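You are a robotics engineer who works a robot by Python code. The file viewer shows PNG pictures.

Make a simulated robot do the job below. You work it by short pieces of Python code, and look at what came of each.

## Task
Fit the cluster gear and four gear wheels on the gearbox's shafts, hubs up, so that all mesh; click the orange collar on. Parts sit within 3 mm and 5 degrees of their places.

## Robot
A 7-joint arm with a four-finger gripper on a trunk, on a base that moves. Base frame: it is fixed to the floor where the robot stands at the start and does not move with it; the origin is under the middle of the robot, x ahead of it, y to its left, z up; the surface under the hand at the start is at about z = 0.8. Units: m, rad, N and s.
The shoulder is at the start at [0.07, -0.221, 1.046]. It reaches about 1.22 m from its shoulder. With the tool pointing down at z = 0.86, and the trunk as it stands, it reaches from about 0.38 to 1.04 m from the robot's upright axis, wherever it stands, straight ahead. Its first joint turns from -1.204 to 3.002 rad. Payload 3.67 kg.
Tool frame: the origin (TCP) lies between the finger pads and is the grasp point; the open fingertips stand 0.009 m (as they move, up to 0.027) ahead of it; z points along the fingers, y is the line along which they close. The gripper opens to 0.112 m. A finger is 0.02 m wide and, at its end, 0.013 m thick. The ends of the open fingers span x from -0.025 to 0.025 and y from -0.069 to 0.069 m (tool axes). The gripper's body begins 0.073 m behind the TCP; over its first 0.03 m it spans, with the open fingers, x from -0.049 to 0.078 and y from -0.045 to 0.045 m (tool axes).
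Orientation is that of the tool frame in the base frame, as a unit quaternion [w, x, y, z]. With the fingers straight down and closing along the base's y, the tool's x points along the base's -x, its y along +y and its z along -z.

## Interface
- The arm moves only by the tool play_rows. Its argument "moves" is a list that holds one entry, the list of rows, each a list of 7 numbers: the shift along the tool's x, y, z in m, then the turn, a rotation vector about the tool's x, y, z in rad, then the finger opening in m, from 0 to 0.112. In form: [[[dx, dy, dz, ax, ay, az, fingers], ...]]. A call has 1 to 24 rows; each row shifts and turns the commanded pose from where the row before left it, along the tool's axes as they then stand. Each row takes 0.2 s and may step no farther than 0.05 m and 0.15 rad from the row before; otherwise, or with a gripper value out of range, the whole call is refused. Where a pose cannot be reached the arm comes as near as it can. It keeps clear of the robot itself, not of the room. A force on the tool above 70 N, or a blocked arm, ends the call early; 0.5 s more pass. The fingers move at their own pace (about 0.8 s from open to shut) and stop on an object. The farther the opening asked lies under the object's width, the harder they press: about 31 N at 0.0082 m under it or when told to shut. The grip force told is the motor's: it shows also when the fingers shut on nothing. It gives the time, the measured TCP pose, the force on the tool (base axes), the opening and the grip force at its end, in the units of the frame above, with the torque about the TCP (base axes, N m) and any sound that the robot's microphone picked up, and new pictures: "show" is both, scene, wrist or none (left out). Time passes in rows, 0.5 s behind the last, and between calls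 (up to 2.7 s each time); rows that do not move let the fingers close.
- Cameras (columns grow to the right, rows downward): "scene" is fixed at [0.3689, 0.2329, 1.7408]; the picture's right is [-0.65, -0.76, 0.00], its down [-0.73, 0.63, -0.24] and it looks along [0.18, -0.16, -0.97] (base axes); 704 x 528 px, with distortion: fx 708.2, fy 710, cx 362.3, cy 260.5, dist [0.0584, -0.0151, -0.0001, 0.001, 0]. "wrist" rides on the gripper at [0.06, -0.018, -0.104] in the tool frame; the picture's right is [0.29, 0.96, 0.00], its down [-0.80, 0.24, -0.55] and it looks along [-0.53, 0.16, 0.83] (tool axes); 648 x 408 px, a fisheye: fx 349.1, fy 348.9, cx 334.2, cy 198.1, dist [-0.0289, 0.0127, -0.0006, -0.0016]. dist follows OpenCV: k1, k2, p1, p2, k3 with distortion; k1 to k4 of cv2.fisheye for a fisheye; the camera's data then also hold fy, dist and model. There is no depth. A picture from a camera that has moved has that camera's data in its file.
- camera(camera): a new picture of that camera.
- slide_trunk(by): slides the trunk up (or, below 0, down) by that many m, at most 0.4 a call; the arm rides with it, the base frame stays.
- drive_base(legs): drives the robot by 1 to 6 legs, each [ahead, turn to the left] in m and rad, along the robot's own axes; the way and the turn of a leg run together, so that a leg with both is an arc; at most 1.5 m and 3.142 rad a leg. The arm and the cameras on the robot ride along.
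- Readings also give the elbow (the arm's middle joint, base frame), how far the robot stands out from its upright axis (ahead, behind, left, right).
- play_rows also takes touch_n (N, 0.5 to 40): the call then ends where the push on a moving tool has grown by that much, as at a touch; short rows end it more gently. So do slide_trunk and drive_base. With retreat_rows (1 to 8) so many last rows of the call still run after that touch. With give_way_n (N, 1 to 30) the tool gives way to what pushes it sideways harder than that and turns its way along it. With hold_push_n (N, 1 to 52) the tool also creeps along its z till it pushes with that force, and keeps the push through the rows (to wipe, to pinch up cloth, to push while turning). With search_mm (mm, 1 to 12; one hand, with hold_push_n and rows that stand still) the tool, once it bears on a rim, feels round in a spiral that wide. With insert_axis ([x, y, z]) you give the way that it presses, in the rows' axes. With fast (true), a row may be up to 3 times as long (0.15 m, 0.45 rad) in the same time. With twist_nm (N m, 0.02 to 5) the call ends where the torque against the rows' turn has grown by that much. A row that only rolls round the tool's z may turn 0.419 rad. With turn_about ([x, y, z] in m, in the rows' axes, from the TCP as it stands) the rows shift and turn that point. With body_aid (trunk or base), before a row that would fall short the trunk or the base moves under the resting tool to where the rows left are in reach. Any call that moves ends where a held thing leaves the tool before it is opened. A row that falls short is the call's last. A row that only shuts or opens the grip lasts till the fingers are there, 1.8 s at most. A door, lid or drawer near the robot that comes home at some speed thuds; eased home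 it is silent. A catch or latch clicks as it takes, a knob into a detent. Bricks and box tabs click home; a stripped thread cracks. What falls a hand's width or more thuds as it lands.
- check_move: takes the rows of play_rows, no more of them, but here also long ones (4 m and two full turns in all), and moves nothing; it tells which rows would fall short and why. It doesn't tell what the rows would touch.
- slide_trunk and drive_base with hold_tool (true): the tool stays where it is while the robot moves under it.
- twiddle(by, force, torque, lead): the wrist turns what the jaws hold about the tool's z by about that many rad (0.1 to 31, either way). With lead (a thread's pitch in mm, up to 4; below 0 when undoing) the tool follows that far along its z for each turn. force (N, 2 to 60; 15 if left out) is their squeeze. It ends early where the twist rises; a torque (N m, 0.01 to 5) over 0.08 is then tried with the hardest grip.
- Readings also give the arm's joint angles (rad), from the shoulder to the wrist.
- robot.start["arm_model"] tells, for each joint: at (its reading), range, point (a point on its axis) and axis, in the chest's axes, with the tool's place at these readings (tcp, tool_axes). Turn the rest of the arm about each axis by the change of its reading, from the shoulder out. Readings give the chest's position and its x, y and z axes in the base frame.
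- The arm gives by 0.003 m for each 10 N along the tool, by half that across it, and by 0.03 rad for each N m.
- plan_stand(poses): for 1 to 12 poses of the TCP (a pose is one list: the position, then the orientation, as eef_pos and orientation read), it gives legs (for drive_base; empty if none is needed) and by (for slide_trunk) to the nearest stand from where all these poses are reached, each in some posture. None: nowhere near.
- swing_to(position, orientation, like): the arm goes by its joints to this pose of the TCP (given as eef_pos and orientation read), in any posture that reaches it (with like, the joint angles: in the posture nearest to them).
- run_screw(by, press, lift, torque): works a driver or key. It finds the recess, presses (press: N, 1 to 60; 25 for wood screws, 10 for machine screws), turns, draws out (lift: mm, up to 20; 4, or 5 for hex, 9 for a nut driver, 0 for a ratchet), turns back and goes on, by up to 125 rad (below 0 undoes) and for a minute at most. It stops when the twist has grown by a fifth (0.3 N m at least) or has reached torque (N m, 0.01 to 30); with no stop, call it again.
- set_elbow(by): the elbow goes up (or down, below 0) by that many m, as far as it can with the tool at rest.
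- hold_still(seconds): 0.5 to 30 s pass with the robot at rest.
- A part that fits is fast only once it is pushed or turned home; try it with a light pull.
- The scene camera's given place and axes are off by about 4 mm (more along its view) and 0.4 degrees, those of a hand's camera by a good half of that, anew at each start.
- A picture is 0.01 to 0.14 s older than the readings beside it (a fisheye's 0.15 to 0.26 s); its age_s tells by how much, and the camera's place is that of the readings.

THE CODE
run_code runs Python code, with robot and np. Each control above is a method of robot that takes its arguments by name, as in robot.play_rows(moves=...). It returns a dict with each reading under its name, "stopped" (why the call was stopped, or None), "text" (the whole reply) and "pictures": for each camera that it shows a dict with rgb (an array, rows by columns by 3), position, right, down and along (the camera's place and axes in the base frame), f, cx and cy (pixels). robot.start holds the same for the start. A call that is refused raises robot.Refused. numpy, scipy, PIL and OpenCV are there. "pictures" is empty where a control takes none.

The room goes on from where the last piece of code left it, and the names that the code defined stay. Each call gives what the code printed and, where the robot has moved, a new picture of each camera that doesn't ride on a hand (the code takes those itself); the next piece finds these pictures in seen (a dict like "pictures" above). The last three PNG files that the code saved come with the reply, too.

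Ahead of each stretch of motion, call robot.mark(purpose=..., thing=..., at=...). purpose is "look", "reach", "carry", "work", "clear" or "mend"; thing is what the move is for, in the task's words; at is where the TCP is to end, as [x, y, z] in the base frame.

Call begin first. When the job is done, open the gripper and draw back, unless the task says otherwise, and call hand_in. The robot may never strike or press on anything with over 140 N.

Request:
begin()

```text
The code runs in /workdir/runs/start0.
t: 0.0
eef_pos: [0.6296, 0.0915, 1.1822]
orientation: [0.0, 0.001, 1.0, 0.0]
contact_force: [0.0, -0.1, -0.1]
ft_torque: [0.0, 0.03, 0.01]
width: 0.1119
gripper_force: 0.1
joint angles: [2.911, -0.161, 0.466, 1.646, 0.038, -1.22, 0.476]
elbow: [0.2206, -0.1233, 1.5356]
trunk travel left (down, up): [-0.494, 0.346]
robot x, y, heading: [-0.0, -0.0002, -0.002]
stands out: [0.691, 0.28, 0.3, 0.3]
chest position: [-0.0005, 0.0002, 1.0444]
chest axes: [[1.0, 0.0, -0.0001], [0.0, 1.0, 0.0001], [0.0001, -0.0001, 1.0]]
at 0 s; pictures: scene
```

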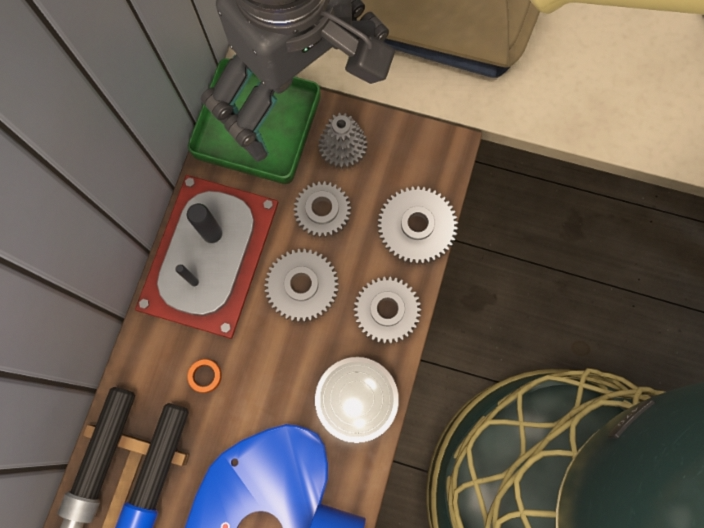

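```python
import cv2, json
from PIL import Image
print({k:v for k,v in robot.start.items() if k not in('pictures',)})
s=robot.camera(camera='scene'); w=robot.camera(camera='wrist')
S0=s['pictures']['scene']; W0=w['pictures']['wrist']
print({k:v for k,v in S0.items() if k!='rgb'});print({k:v for k,v in W0.items() if k!='rgb'})
def crop(p,box,sc,name):
    im=Image.fromarray(p['rgb'] if isinstance(p,dict) else p).crop(box); im=im.resize((int(im.width*sc),int(im.height*sc)),Image.BICUBIC); im.save(name)
crop(S0,(120,90,480,410),3.5,'a.png')
crop(W0,(0,0,648,408),2,'b.png')
```

```text
{'stopped': None, 'text': 't: 0.0\neef_pos: [0.6296, 0.0915, 1.1822]\norientation: [0.0, 0.001, 1.0, 0.0]\ncontact_force: [0.0, -0.1, -0.1]\nft_torque: [0.0, 0.03, 0.01]\nwidth: 0.1119\ngripper_force: 0.1\njoint angles: [2.911, -0.161, 0.466, 1.646, 0.038, -1.22, 0.476]\nelbow: [0.2206, -0.1233, 1.5356]\ntrunk travel left (down, up): [-0.494, 0.346]\nrobot x, y, heading: [-0.0, -0.0002, -0.002]\nstands out: [0.691, 0.28, 0.3, 0.3]\nchest position: [-0.0005, 0.0002, 1.0444]\nchest axes: [[1.0, 0.0, -0.0001], [0.0, 1.0, 0.0001], [0.0001, -0.0001, 1.0]]', 't': 0.0, 'eef_pos': [0.6296, 0.0915, 1.1822], 'orientation': [0.0, 0.001, 1.0, 0.0], 'contact_force': [0.0, -0.1, -0.1], 'ft_torque': [0.0, 0.03, 0.01], 'width': 0.1119, 'gripper_force': 0.1, 'joint angles': [2.911, -0.161, 0.466, 1.646, 0.038, -1.22, 0.476], 'elbow': [0.2206, -0.1233, 1.5356], 'trunk travel left (down, up)': [-0.494, 0.346], 'robot x, y, heading': [-0.0, -0.0002, -0.002], 'stands out': [0.691, 0.28, 0.3, 0.3], 'chest position': [-0.0005, 0.0002, 1.0444], 'chest axes': [[1.0, 0.0, -0.0001], [0.0, 1.0, 0.0001], [0.0001, -0.0001, 1.0]], 'arm_model': {'at': [2.91156, -0.16074, 0.46565, 1.64532, 0.03927, -1.21911, 0.47578], 'range':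 [[-1.15192, 2.96706], [-0.40143, 2.56563], [-2.56563, 2.56563], [0.03491, 2.51327], [-2.86234, 2.86234], [-2.00713, 2.00713], [-3.00197, 3.00197]], 'point': [[0.0699, -0.136, 0.0001], [0.0699, -0.2214, 0.0001], [0.105, -0.1964, 0.1501], [0.2181, -0.1219, 0.4899], [0.3568, -0.0488, 0.4713], [0.6292, 0.0915, 0.3589], [0.6292, 0.0915, 0.3039]], 'axis': [[0.0, -1.0, 0.0001], [0.9737, 0.0, -0.2279], [0.225, 0.1601, 0.9611], [-0.4697, 0.882, -0.037], [0.8346, 0.43, -0.3444], [0.4581, -0.8889, 0.0002], [0.0001, -0.0001, -1.0]], 'slides': [False, False, False, False, False, False, False], 'tcp': [0.6292, 0.0915, 0.1374], 'tool_axes': [[-1.0, 0.0, -0.0001], [0.0, 1.0, -0.0001], [0.0001, -0.0001, -1.0]]}}
{'position': array([0.3689, 0.2329, 1.7408]), 'right': array([-0.6533, -0.7571,  0.    ]), 'down': array([-0.7342,  0.6335, -0.2442]), 'along': array([ 0.1849, -0.1595, -0.9697]), 'f': 708.2, 'cx': 362.3, 'cy': 260.5, 'fy': 710.0, 'dist': array([ 0.0584, -0.0151, -0.0001,  0.001 ,  0.    ]), 'model': 'radial', 'age_s': 0.134}
{'position': array([0.5696, 0.0732, 1.2859]), 'right': array([-0.2873,  0.9578, -0.0015]), 'down': array([0.7971, 0.24  , 0.5542]), 'along': array([ 0.5311,  0.158 , -0.8324]), 'f': 349.1, 'cx': 334.2, 'cy': 198.1, 'fy': 348.9, 'dist': array([-0.0289,  0.0127, -0.0006, -0.0016]), 'model': 'fisheye', 'age_s': 0.185}
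at 0 s; pictures: a.png, b.png
```

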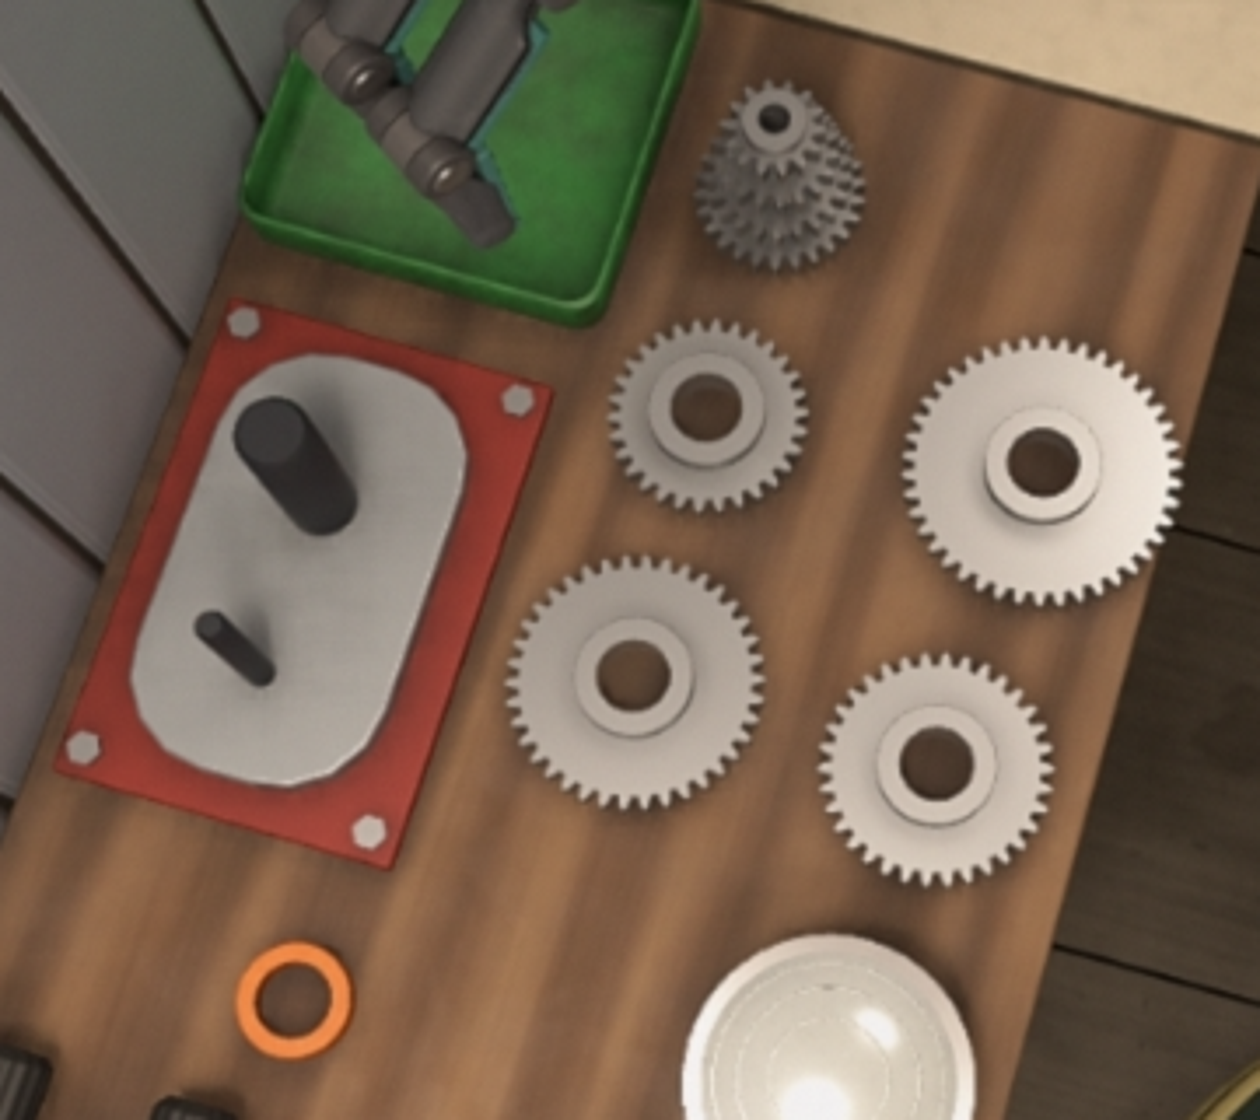

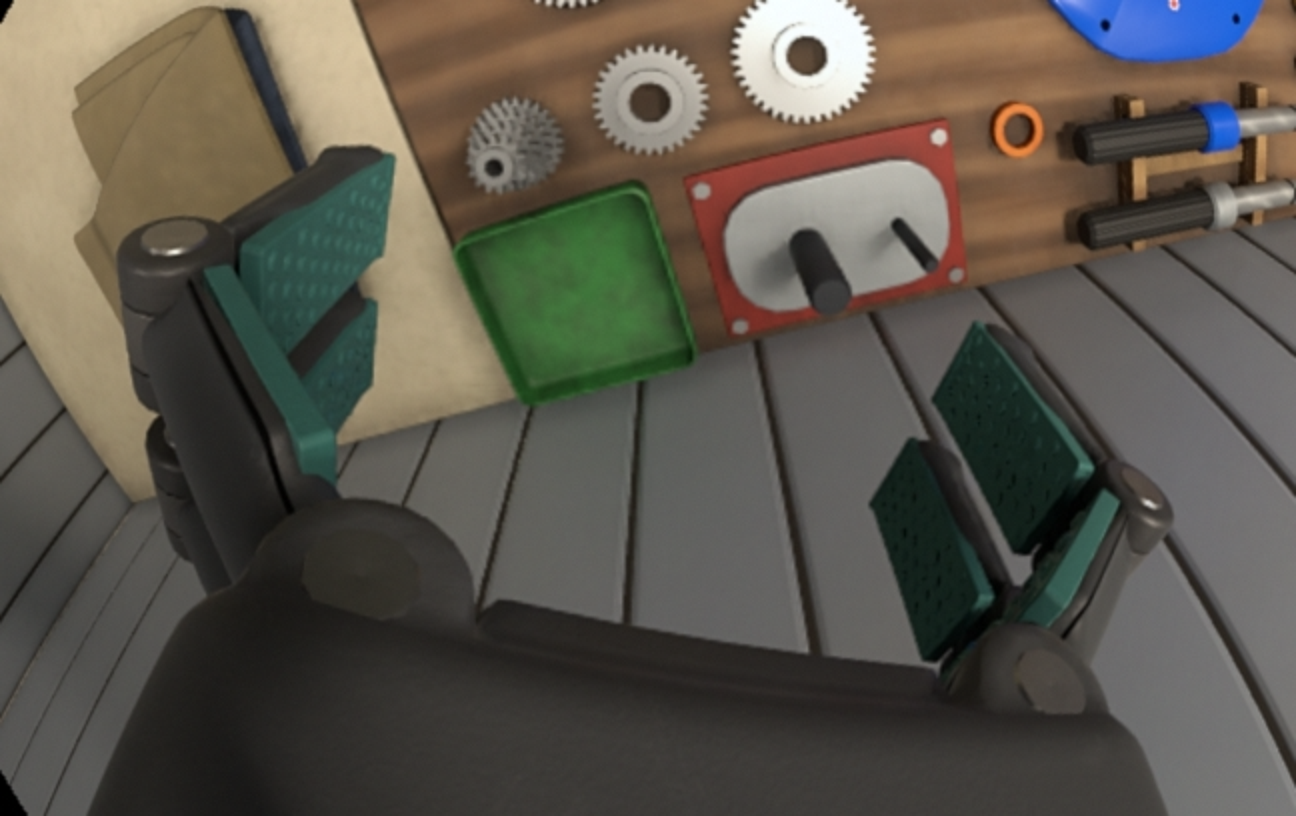

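```python
from scipy.spatial.transform import Rotation as Rot
from scipy.optimize import least_squares
def K(p): return np.array([[p['f'],0,p['cx']],[0,p['fy'],p['cy']],[0,0,1.]])
def Rc(p): return np.stack([p['right'],p['down'],p['along']],1).astype(float)
def rays(p,uv):
    uv=np.asarray(uv,float).reshape(-1,1,2)
    if p['model']=='fisheye': n=cv2.fisheye.undistortPoints(uv,K(p),np.array(p['dist'],float))
    else: n=cv2.undistortPoints(uv,K(p),np.array(p['dist'],float))
    n=n.reshape(-1,2); d=np.c_[n,np.ones(len(n))]@Rc(p).T
    return d/np.linalg.norm(d,axis=1,keepdims=True)
def onz(p,uv,z):
    d=rays(p,uv); o=np.array(p['position']); r=o+d*((z-o[2])/d[:,2:3]); return r[0] if len(r)==1 else r
def proj(p,X):
    X=np.asarray(X,float).reshape(-1,3); c=(X-p['position'])@np.linalg.inv(Rc(p)).T
    if p['model']=='fisheye':
        r=np.hypot(c[:,0],c[:,1]); th=np.arctan2(r,c[:,2]); k=p['dist']
        td=th*(1+k[0]*th**2+k[1]*th**4+k[2]*th**6+k[3]*th**8); s=td/np.maximum(r,1e-12)
        return np.c_[p['f']*c[:,0]*s+p['cx'],p['fy']*c[:,1]*s+p['cy']]
    return cv2.projectPoints(c.reshape(-1,1,3),np.zeros(3),np.zeros(3),K(p),np.array(p['dist'],float))[0].reshape(-1,2)
def tri(obs):
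    A=np.zeros((3,3));b=np.zeros(3)
    for p,uv in obs:
        d=rays(p,uv)[0];M=np.eye(3)-np.outer(d,d);A+=M;b+=M@p['position']
    X=np.linalg.solve(A,b); return X,[np.round(proj(p,X)[0]-uv,1) for p,uv in obs]
np.set_printoptions(precision=4,suppress=True,linewidth=160)
sa=lambda x,y:(120+(x+.5)/3.5-.5,90+(y+.5)/3.5-.5); wb=lambda x,y:((x+.5)/2-.5,(y+.5)/2-.5)
for n,a,b in [('cl top',(774,118),(493,167)),('g1',(706,407),(649,102)),('g3',(633,676),(806,55)),('collar',(294,1000),(1018,129)),('thick top',(270,432),(829,295)),('thin top',(208,626),(929,264)),('b1',(243,322),(740,327)),('b2',(517,400),(701,191)),('b3',(369,831),(939,137)),('b4',(82,747),(956,275))]:
    print(n,*tri([(S0,sa(*a)),(W0,wb(*b))]))
crop(S0,(305,100,385,180),12,'a.png')
crop(W0,(220,10,450,110),6,'b.png')
crop(W0,(330,40,530,180),6,'c.png')
```

```text
cl top [0.6807 0.0059 0.9232] [array([-3.9, -1.7]), array([-1.1, -4.6])]
g1 [0.6402 0.0787 0.8325] [array([-3.9, -1.2]), array([-1.2, -3.9])]
g3 [0.5789 0.1667 0.8227] [array([-3.8, -1.1]), array([-1.1, -3.7])]
collar [0.5677 0.3371 0.8148] [array([-2.9, -1.4]), array([-0.2, -2.8])]
thick top [0.7039 0.2114 0.9206] [array([-1.6, -1.7]), array([ 0.5, -2.2])]
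thin top [0.6694 0.2704 0.9036] [array([-2.1, -1.7]), array([ 0.3, -2.5])]
b1 [0.7783 0.1896 0.8399] [array([-1.2, -1.6]), array([ 0.6, -1.7])]
b2 [0.6889 0.1305 0.8348] [array([-2.8, -1.9]), array([ 0. , -3.3])]
b3 [0.5981 0.2776 0.8207] [array([-3.2, -1.6]), array([-0.3, -3.2])]
b4 [0.6915 0.3376 0.8231] [array([-2. , -1.6]), array([ 0.3, -2.1])]
at 0 s; pictures: a.png, b.png, c.png
```

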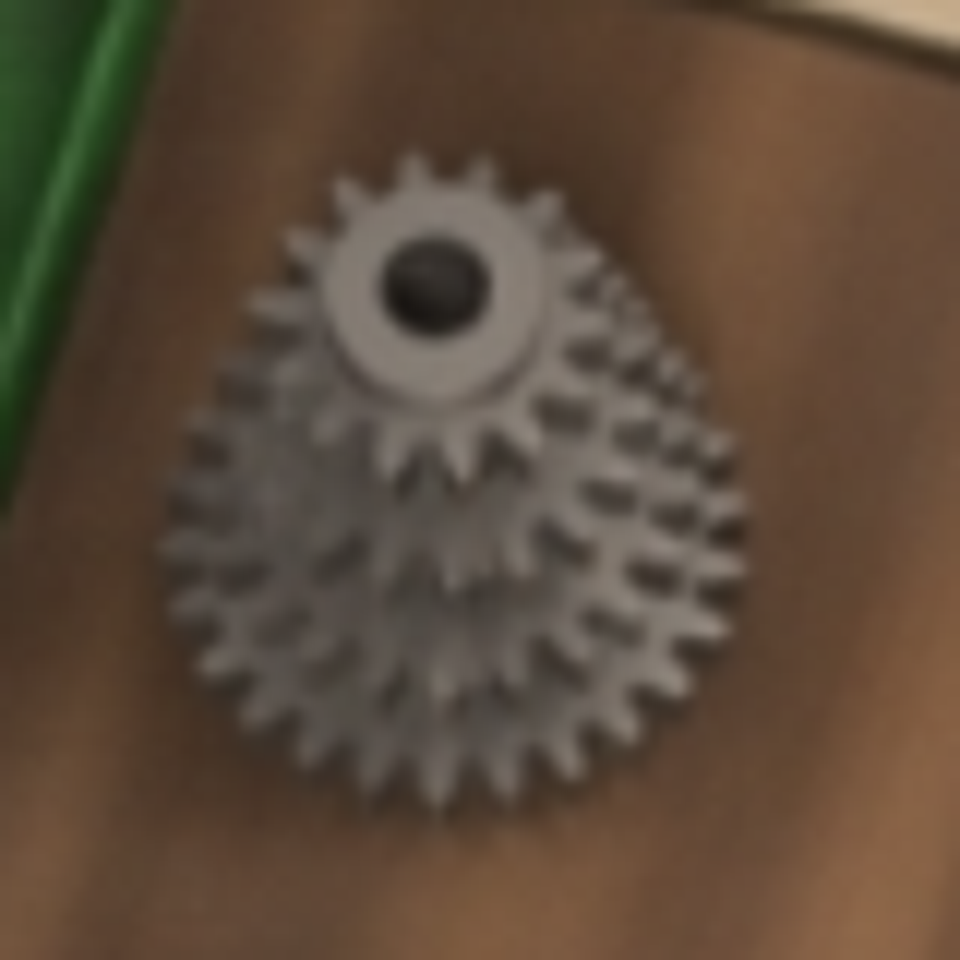

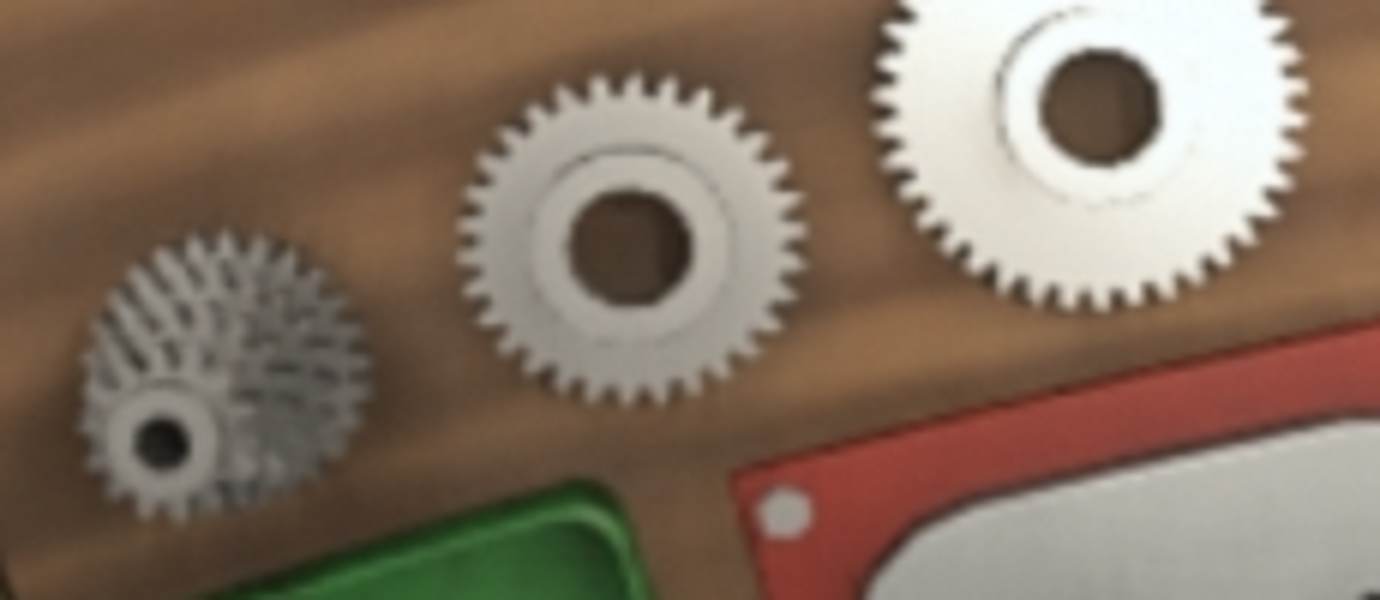

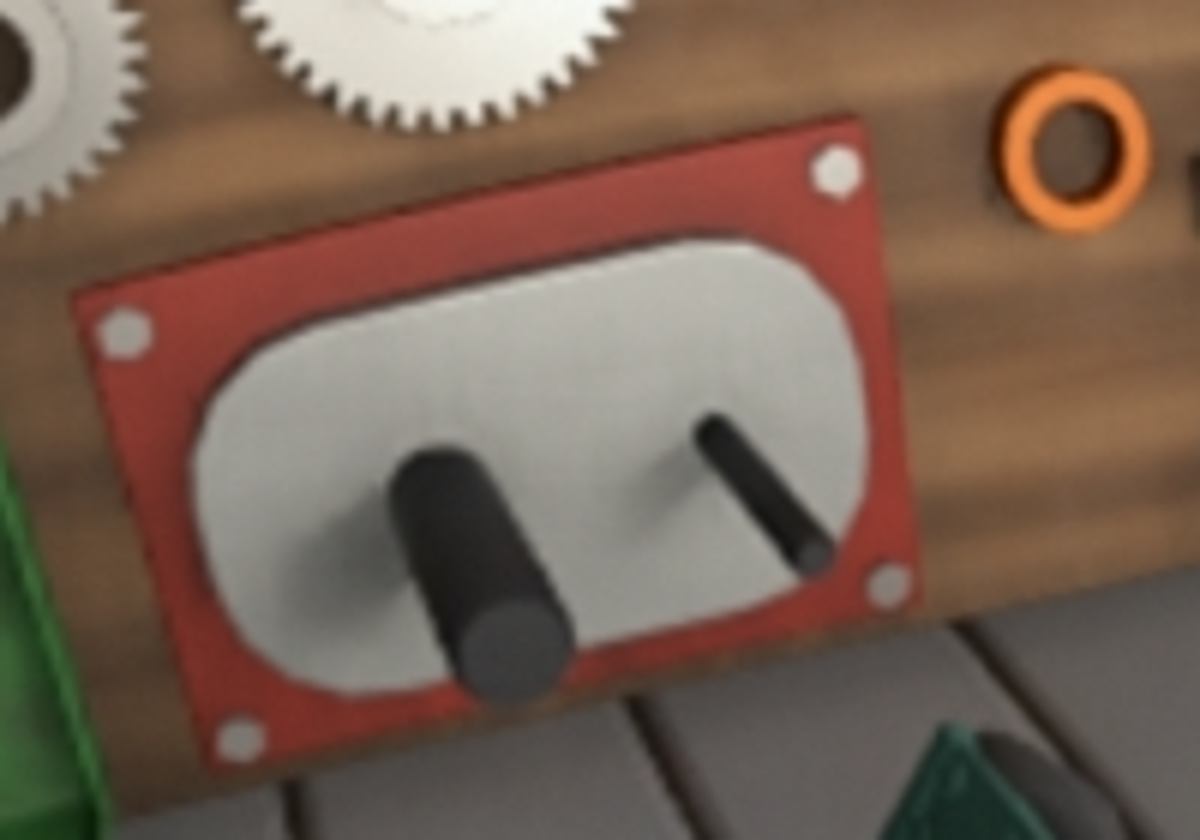

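```python
from scipy.ndimage import map_coordinates
def samp(p,X,ch=None):
    uv=proj(p,X.reshape(-1,3)); im=p['rgb'].astype(float)
    if ch is None: o=np.stack([map_coordinates(im[...,c],[uv[:,1],uv[:,0]],order=3,mode='constant') for c in range(3)],-1); return o.reshape(X.shape[:-1]+(3,))
    g=im@np.array(ch); return map_coordinates(g,[uv[:,1],uv[:,0]],order=1,mode='nearest').reshape(X.shape[:-1])
def ortho(p,c,z,half,n=800):
    a=np.linspace(-half,half,n); U,V=np.meshgrid(a,a)   # picture right = +x, up = +y
    X=np.stack([c[0]+U,c[1]-V,np.full_like(U,z)],-1); return np.clip(samp(p,X),0,255).astype(np.uint8)
th=np.linspace(0,2*np.pi,720,endpoint=False)
def ring(c,r,z,t=th): return np.c_[c[0]+r*np.cos(t),c[1]+r*np.sin(t),np.full(len(t),z)]
from scipy.optimize import minimize
for n,a,r in [('g1',(708,415),100),('g2',(936,769),117),('g3',(635,682),129),('g4',(1042,471),140)]:
    c=onz(S0,sa(*a),0.81); R=np.linalg.norm(onz(S0,sa(a[0]+r,a[1]),0.81)-c)
    v=samp(S0,ring(c,R-0.0025,0.81),[0,0,1]); F=np.abs(np.fft.rfft(v)); N=10+np.argmax(F[10:80])
    print(n,c,R,N,2*R/(N+2))
crop(S0,(0,0,260,528),2.5,'a.png')
print('table back edge',onz(S0,(190,152),.8),onz(S0,(90,410),.8),onz(W0,wb(760,340),.8),onz(W0,wb(1076,266),.8))
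Image.fromarray(np.hstack([ortho(S0,(0.68,0.18),0.81,0.3),ortho(W0,(0.68,0.18),0.81,0.3)])).save('b.png')
```

```text
g1 [0.639  0.0735 0.81  ] 0.03944214658039459 30 0.002465134161274662
g2 [0.4742 0.0985 0.81  ] 0.04448242442115139 34 0.002471245801175077
g3 [0.575  0.1638 0.81  ] 0.04951566777410209 38 0.002475783388705104
g4 [ 0.5358 -0.0108  0.81  ] 0.0547675374441256 42 0.0024894335201875273
table back edge [0.8279 0.1598 0.8   ] [0.6276 0.4736 0.8   ] [0.8064 0.2195 0.8   ] [0.6527 0.4574 0.8   ]
at 0 s; pictures: a.png, b.png
```

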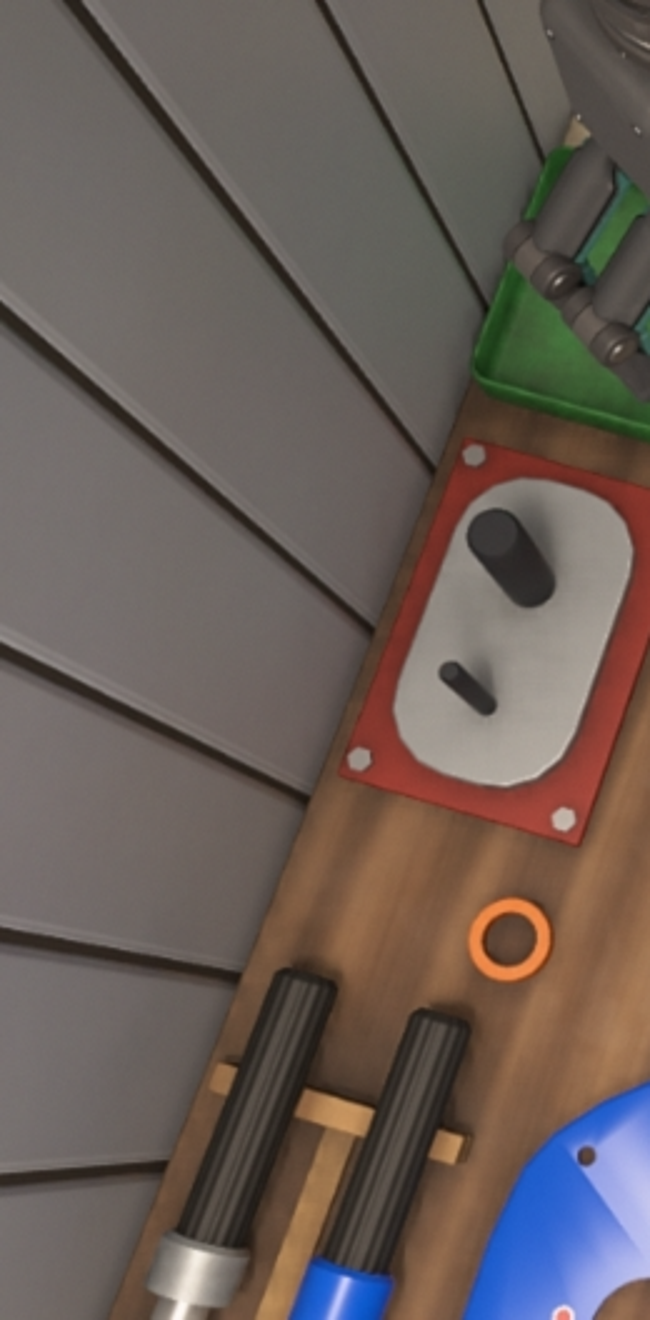

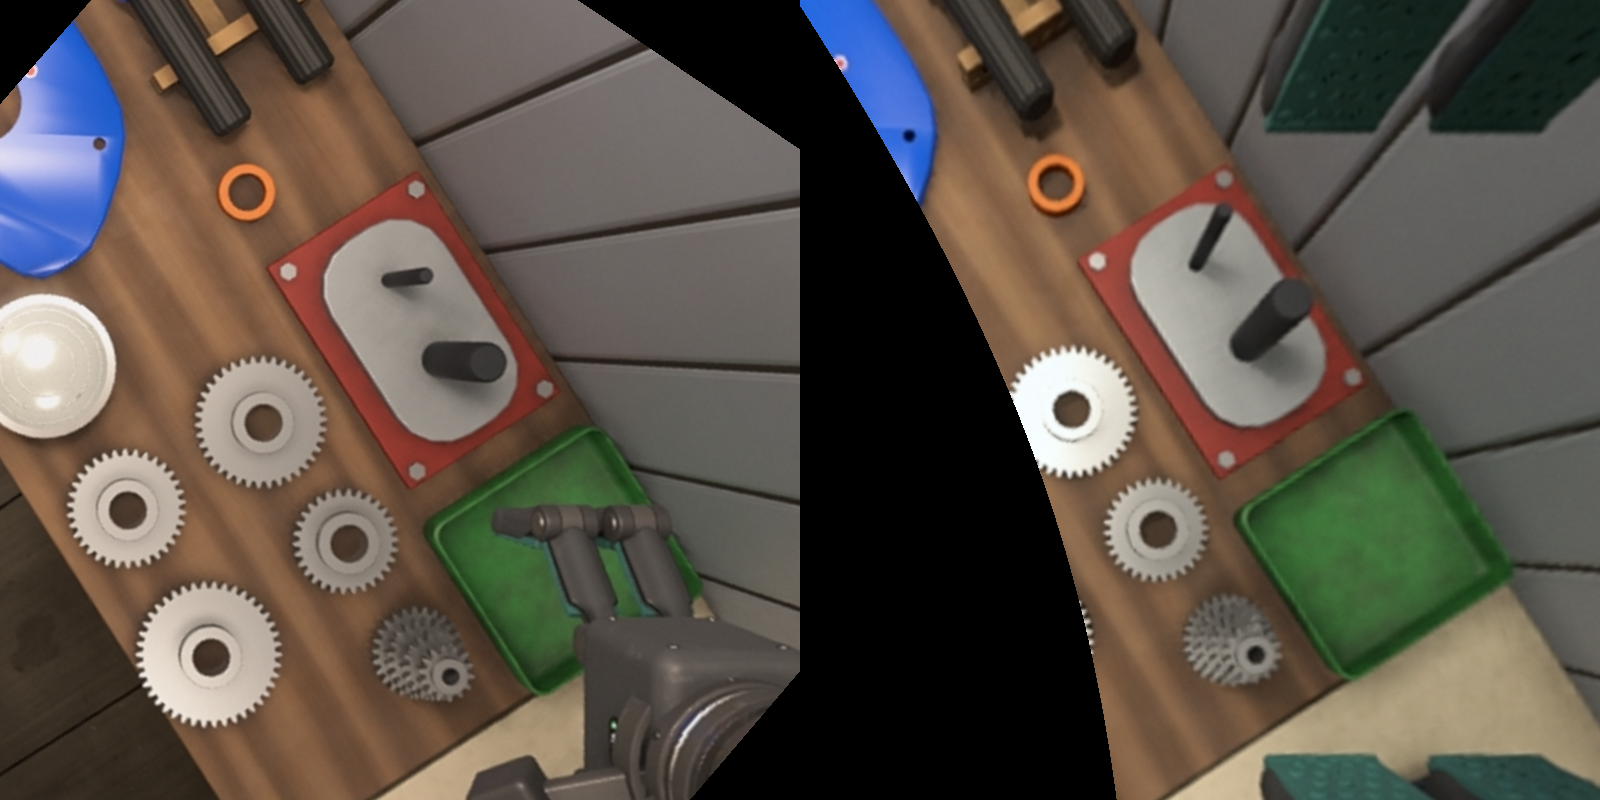

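```python
def Rq(q): return Rot.from_quat([q[1],q[2],q[3],q[0]]).as_matrix()
def overlay(p,box,sc,name,curves=(),pts=(),gain=1.0):
    im=Image.fromarray(p['rgb']).crop(box); im=np.array(im.resize((int(im.width*sc),int(im.height*sc)),Image.BICUBIC))
    im=np.clip(im*gain,0,255).astype(np.uint8)
    T=lambda X:((proj(p,X)+.5-np.array(box[:2]))*sc-.5)
    cols=[(255,0,0),(0,255,0),(0,128,255),(255,255,0),(255,0,255),(0,255,255)]
    for i,c in enumerate(curves): cv2.polylines(im,[np.round(T(c)*16).astype(np.int32)],True,cols[i%6],1,cv2.LINE_AA,4)
    for i,c in enumerate(pts):
        for u in T(c): cv2.circle(im,tuple(np.round(u).astype(int).tolist()),3,cols[i%6],-1)
    if name: Image.fromarray(im).save(name)
    return im
P=np.array(s['eef_pos']) if 'eef_pos' in s else np.array(robot.start['eef_pos']); R=Rq(robot.start['orientation'])
print(s.keys())
box=lambda z:P+np.array([[-.049,-.045,z],[.078,-.045,z],[.078,.045,z],[-.049,.045,z]])@R.T
overlay(S0,(170,0,420,170),5,'a.png',[box(-.073),box(-.103),ring(P,.045,P[2]+.14)],[P,W0['position']],1.5)
```

```text
dict_keys(['stopped', 'text', 'taken', 'pictures'])
at 0 s; pictures: a.png
```

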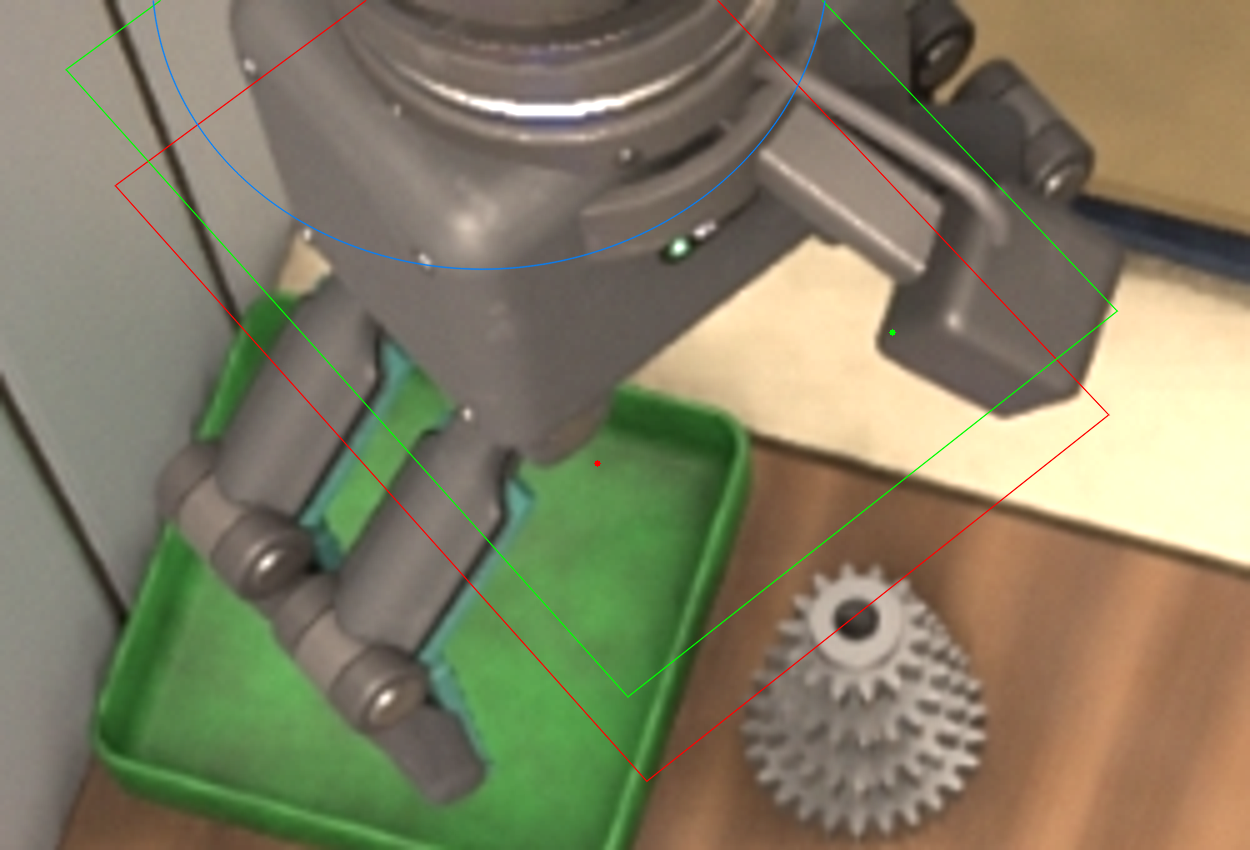

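```python
from scipy.spatial.transform import Slerp
def Rd(psi): return Rot.from_euler('z',psi,degrees=True).as_matrix()@np.diag([-1.,1,-1])
st={'P':np.array(robot.start['eef_pos']),'R':Rq(robot.start['orientation']),'w':0.112,'r':robot.start}
def rows_from(poses,P0=None,R0=None):
    P=st['P'] if P0 is None else P0;R=st['R'] if R0 is None else R0;rows=[]
    for p,r,w in poses:
        rows.append([*(R.T@(p-P)),*Rot.from_matrix(R.T@r).as_rotvec(),float(w)]);P,R=p,r
    return [[float(x) for x in r] for r in rows]
PS=-58
tg=[(0.68,0.0,1.0),(0.68,0.0,0.9),(0.68,0,1.03),(0.675,0.272,1.03),(0.675,0.272,0.92),(0.675,0.272,1.0),(0.639,0.0735,0.84),(0.71,0.212,0.96),(0.71,0.212,0.85),(0.474,0.0985,0.84),(0.575,0.164,0.84),(0.536,-0.01,0.84),(0.567,0.337,0.83)]
print(robot.check_move(moves=[rows_from([(np.array(t),Rd(PS),0.06) for t in tg])])['text'])
```

```text
every row is in reach
at 0 s; pictures: scene
```

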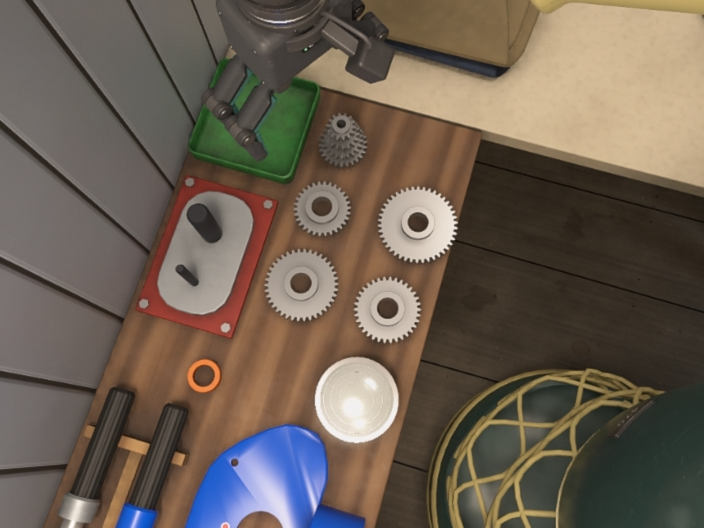

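```python
LOG=[]
def upd(r,pr=True):
    st['r']=r; st['Pm']=np.array(r['eef_pos']); st['Rm']=Rq(r['orientation']); LOG.append(r['text'])
    Rm=st['Rm']; psi=np.degrees(np.arctan2(-Rm[1,0],-Rm[0,0]))
    if pr: print('t',r['t'],'P',st['Pm'],'psi %.2f'%psi,'z-axis',Rm[:2,2],'F',r['contact_force'],'T',r['ft_torque'],'w',r['width'],'g',r['gripper_force'],'stop',r['stopped'])
    ex=[l for l in r['text'].split('\n') if l.split(':')[0] not in('t','eef_pos','orientation','contact_force','ft_torque','width','gripper_force','joint angles','elbow','trunk travel left (down, up)','robot x, y, heading','stands out','chest position','chest axes')]
    if ex and pr: print('   ',ex)
    return r
def path(pts,R1=None,w1=None,v=0.16,blend=0.04,n=None,wspan=(0,1),rspan=(0,1)):
    P=[st['P']]+[np.array(p,float) for p in pts]; R0=st['R']; R1=R0 if R1 is None else R1; w0=st['w']; w1=w0 if w1 is None else w1
    D=[P[0]]
    for i in range(1,len(P)-1):
        a,b,c=P[i-1],P[i],P[i+1]; la,lc=np.linalg.norm(a-b),np.linalg.norm(c-b)
        bl=blend[i-1] if hasattr(blend,'__len__') else blend
        A=b+(a-b)/la*min(bl,la*.5); C=b+(c-b)/lc*min(bl,lc*.5)
        D+=[(1-t)**2*A+2*t*(1-t)*b+t*t*C for t in np.linspace(0,1,15)]
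    D=np.array(D+[P[-1]]); L=np.r_[0,np.cumsum(np.linalg.norm(np.diff(D,axis=0),axis=1))]
    ang=Rot.from_matrix(R0.T@R1).magnitude()
    if n is None: n=int(min(24,max(2,np.ceil(L[-1]/(v*.2)*1.3),np.ceil(ang/(rspan[1]-rspan[0])/0.09))))
    t=np.arange(1,n+1)/n; u=0.3*t+0.7*(3*t*t-2*t**3)
    sl=Slerp([0,1],Rot.from_matrix([R0,R1])); f=lambda x,sp:float(np.clip((x-sp[0])/(sp[1]-sp[0]),0,1))
    return [(np.array([np.interp(x*L[-1],L,D[:,k]) for k in range(3)]),sl(f(x,rspan)).as_matrix(),w0+(w1-w0)*f(x,wspan)) for x in u]
def play(poses,**kw):
    r=robot.play_rows(moves=[rows_from(poses)],**kw); upd(r)
    st['P'],st['R'],st['w']=poses[-1]
    if r['stopped'] or 'hold_push_n' in kw or 'give_way_n' in kw: st['P'],st['R']=st['Pm'].copy(),st['Rm'].copy()
    return r
WP=[]
def wpic():
    p=robot.camera(camera='wrist')['pictures']['wrist']; p['P']=st['Pm'].copy(); p['R']=st['Rm'].copy(); WP.append(p); return p
W0['P']=st['P'].copy();W0['R']=st['R'].copy();WP.append(W0)
robot.mark(purpose='reach',thing='cluster gear',at=[0.697,-0.003,0.90])
play(path([(0.678,0.022,1.04)],Rd(-44),0.07))
W1=wpic(); crop(W1,(0,0,648,408),2,'a.png'); print(st['r']['joint angles'],st['r']['elbow'])
```

```text
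t 2.5 P [0.6792 0.0215 1.04  ] psi -44.05 z-axis [-0.0045 -0.0004] F [0.0, -0.6, 0.3] T [-0.03, 0.03, -0.02] w 0.0692 g 0.0 stop None
    ["joints allow a turn about the tool's z of: [0.349, -5.061]"]
[2.763, -0.176, 0.328, 1.766, 0.044, -0.965, 1.112] [0.2888, -0.122, 1.5078]
at 2 s; pictures: scene, a.png
```

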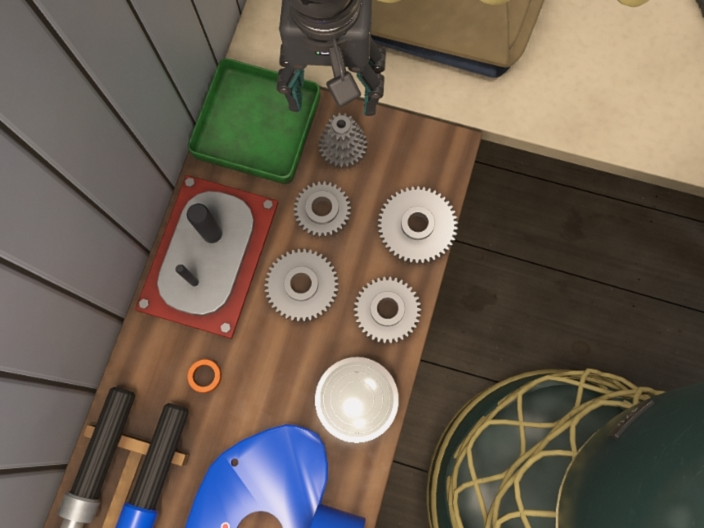

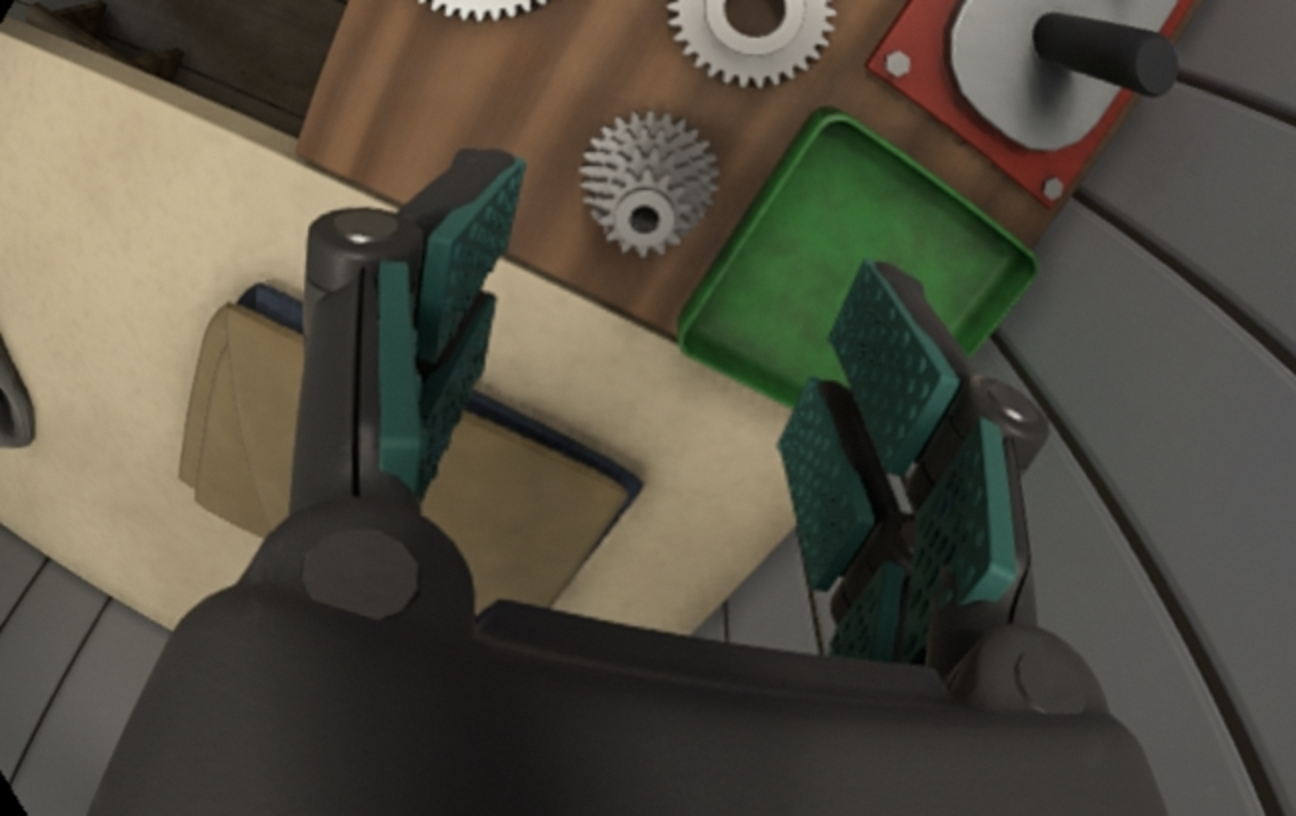

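```python
S1=seen['scene']
def blob(p,uv,r,dark=True):
    im=p['rgb'].astype(float)[...,2]; u,v=uv
    for it in range(5):
        Y,X=np.mgrid[0:im.shape[0],0:im.shape[1]]; d=np.hypot(X-u,Y-v)
        inner=np.median(im[d<r*.45]); outer=np.median(im[(d>r*.9)&(d<r*1.05)])
        wgt=np.clip(((im-outer)/(inner-outer)-.25)*2,0,1)*(d<r); u,v=(wgt*X).sum()/wgt.sum(),(wgt*Y).sum()/wgt.sum()
    return np.array([u,v])
F={}
F['cl']=[(W0,blob(W0,wb(493,167),7)),(W1,blob(W1,wb(644,218),11)),(S0,blob(S0,sa(774,118),7))]
F['b1']=[(W0,blob(W0,wb(740,327),6)),(W1,blob(W1,wb(1053,187),7.5)),(S0,blob(S0,sa(243,322),6))]
F['b2']=[(W0,blob(W0,wb(701,191),6.5)),(W1,blob(W1,wb(897,63),10)),(S0,blob(S0,sa(517,400),6))]
F['thick']=[(W0,np.array([330+516/6-.5,40+652/6-.5])),(W1,np.array(wb(1157,66))),(S0,np.array(sa(270,432)))]
F['b3']=[(W0,blob(W0,wb(939,137),6)),(S0,blob(S0,sa(369,831),6))]
F['b4']=[(W0,blob(W0,wb(956,275),5.5)),(S0,blob(S0,sa(82,747),6))]
F['g1']=[(W0,blob(W0,wb(649,102),14)),(S0,blob(S0,sa(706,407),14))]
F['g3']=[(W0,blob(W0,wb(806,55),14)),(S0,blob(S0,sa(633,676),14))]
for k in ['cl','b1','b2','thick']: print(k,*tri(F[k][:2]))
for ps in (-58,-70,-90,-120):
    print(ps,robot.check_move(moves=[rows_from([(st['P'],Rd(ps),0.06)])])['text'])
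for p in (W0,W1): print(p['R'].T@(p['position']-p['P']),'\n',p['R'].T@Rc(p))
crop(W1,(270,40,380,140),9,'a.png')
```

```text
cl [0.691  0.0057 0.9075] [array([-0.2,  0.1]), array([ 0.2, -0.3])]
b1 [0.7962 0.1982 0.8066] [array([ 0.1, -0.2]), array([0.1, 0.3])]
b2 [0.7    0.1354 0.8074] [array([-0. , -0.4]), array([0.4, 0.4])]
thick [0.714  0.2207 0.9028] [array([ 0. , -0.2]), array([0.1, 0.2])]
-58 every row is in reach
-70 every row is in reach
-90 every row is in reach
-120 every row is in reach
[ 0.06   -0.0184 -0.1037] 
 [[ 0.2892 -0.7966 -0.5308]
 [ 0.9572  0.2416  0.1591]
 [ 0.0015 -0.5542  0.8324]]
[ 0.0607 -0.0177 -0.1035] 
 [[ 0.2882 -0.7963 -0.5318]
 [ 0.9575  0.2403  0.1591]
 [ 0.001  -0.5552  0.8317]]
at 2 s; pictures: scene, a.png
```

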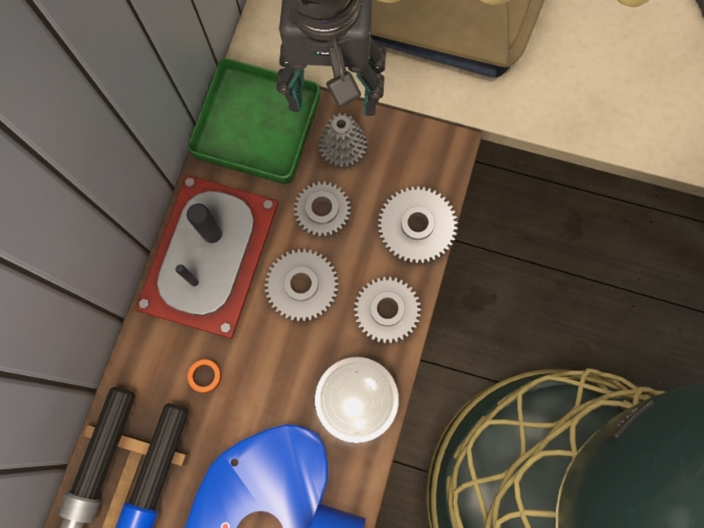

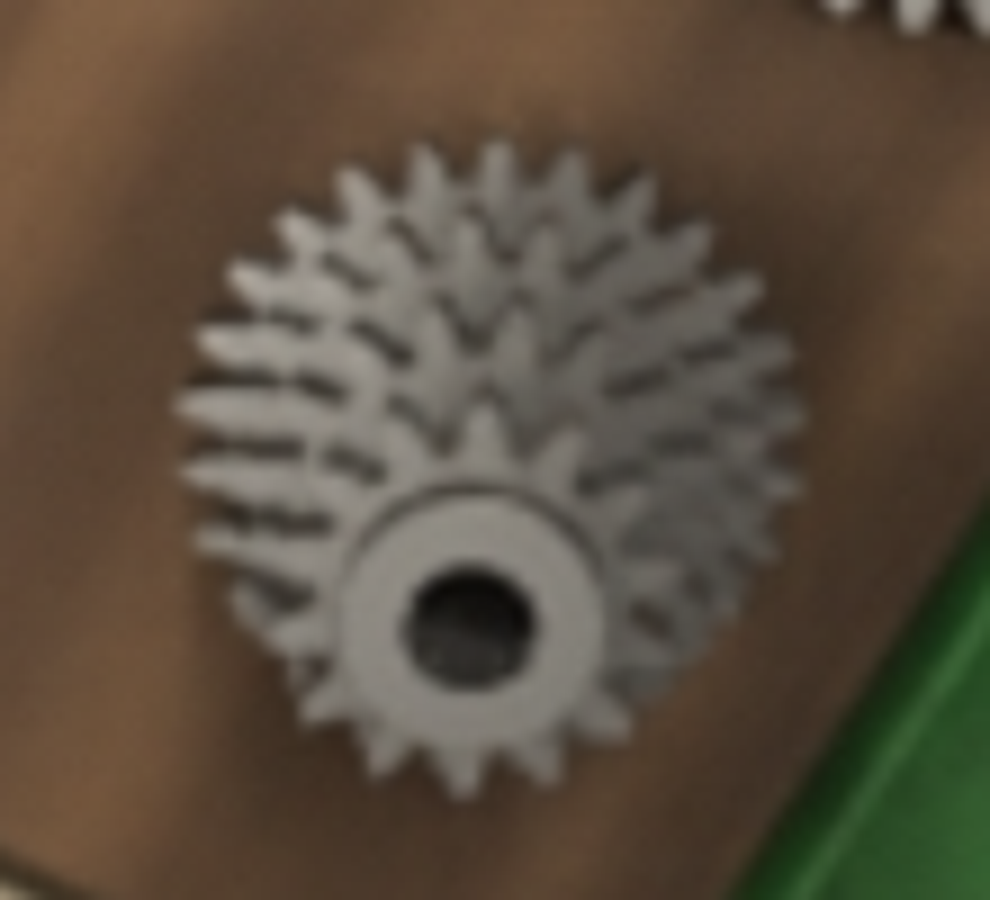

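```python
play(path([(0.690,0.006,0.955)],Rd(-58),0.046,v=0.12))
W2=wpic(); crop(W2,(0,0,648,408),2,'a.png'); crop(W2,(240,60,460,260),5,'b.png'); print(st['r']['joint angles'],st['r']['elbow'])
```

```text
t 3.9 P [0.6895 0.0045 0.9552] psi -57.90 z-axis [-0.001  -0.0018] F [0.5, -1.1, -0.8] T [0.01, 0.0, 0.03] w 0.0459 g 0.1 stop None
    ["joints allow a turn about the tool's z of: [0.175, -5.236]"]
[2.665, -0.197, 0.284, 1.817, 0.051, -0.812, 1.319] [0.3334, -0.111, 1.4796]
at 4 s; pictures: scene, a.png, b.png
```

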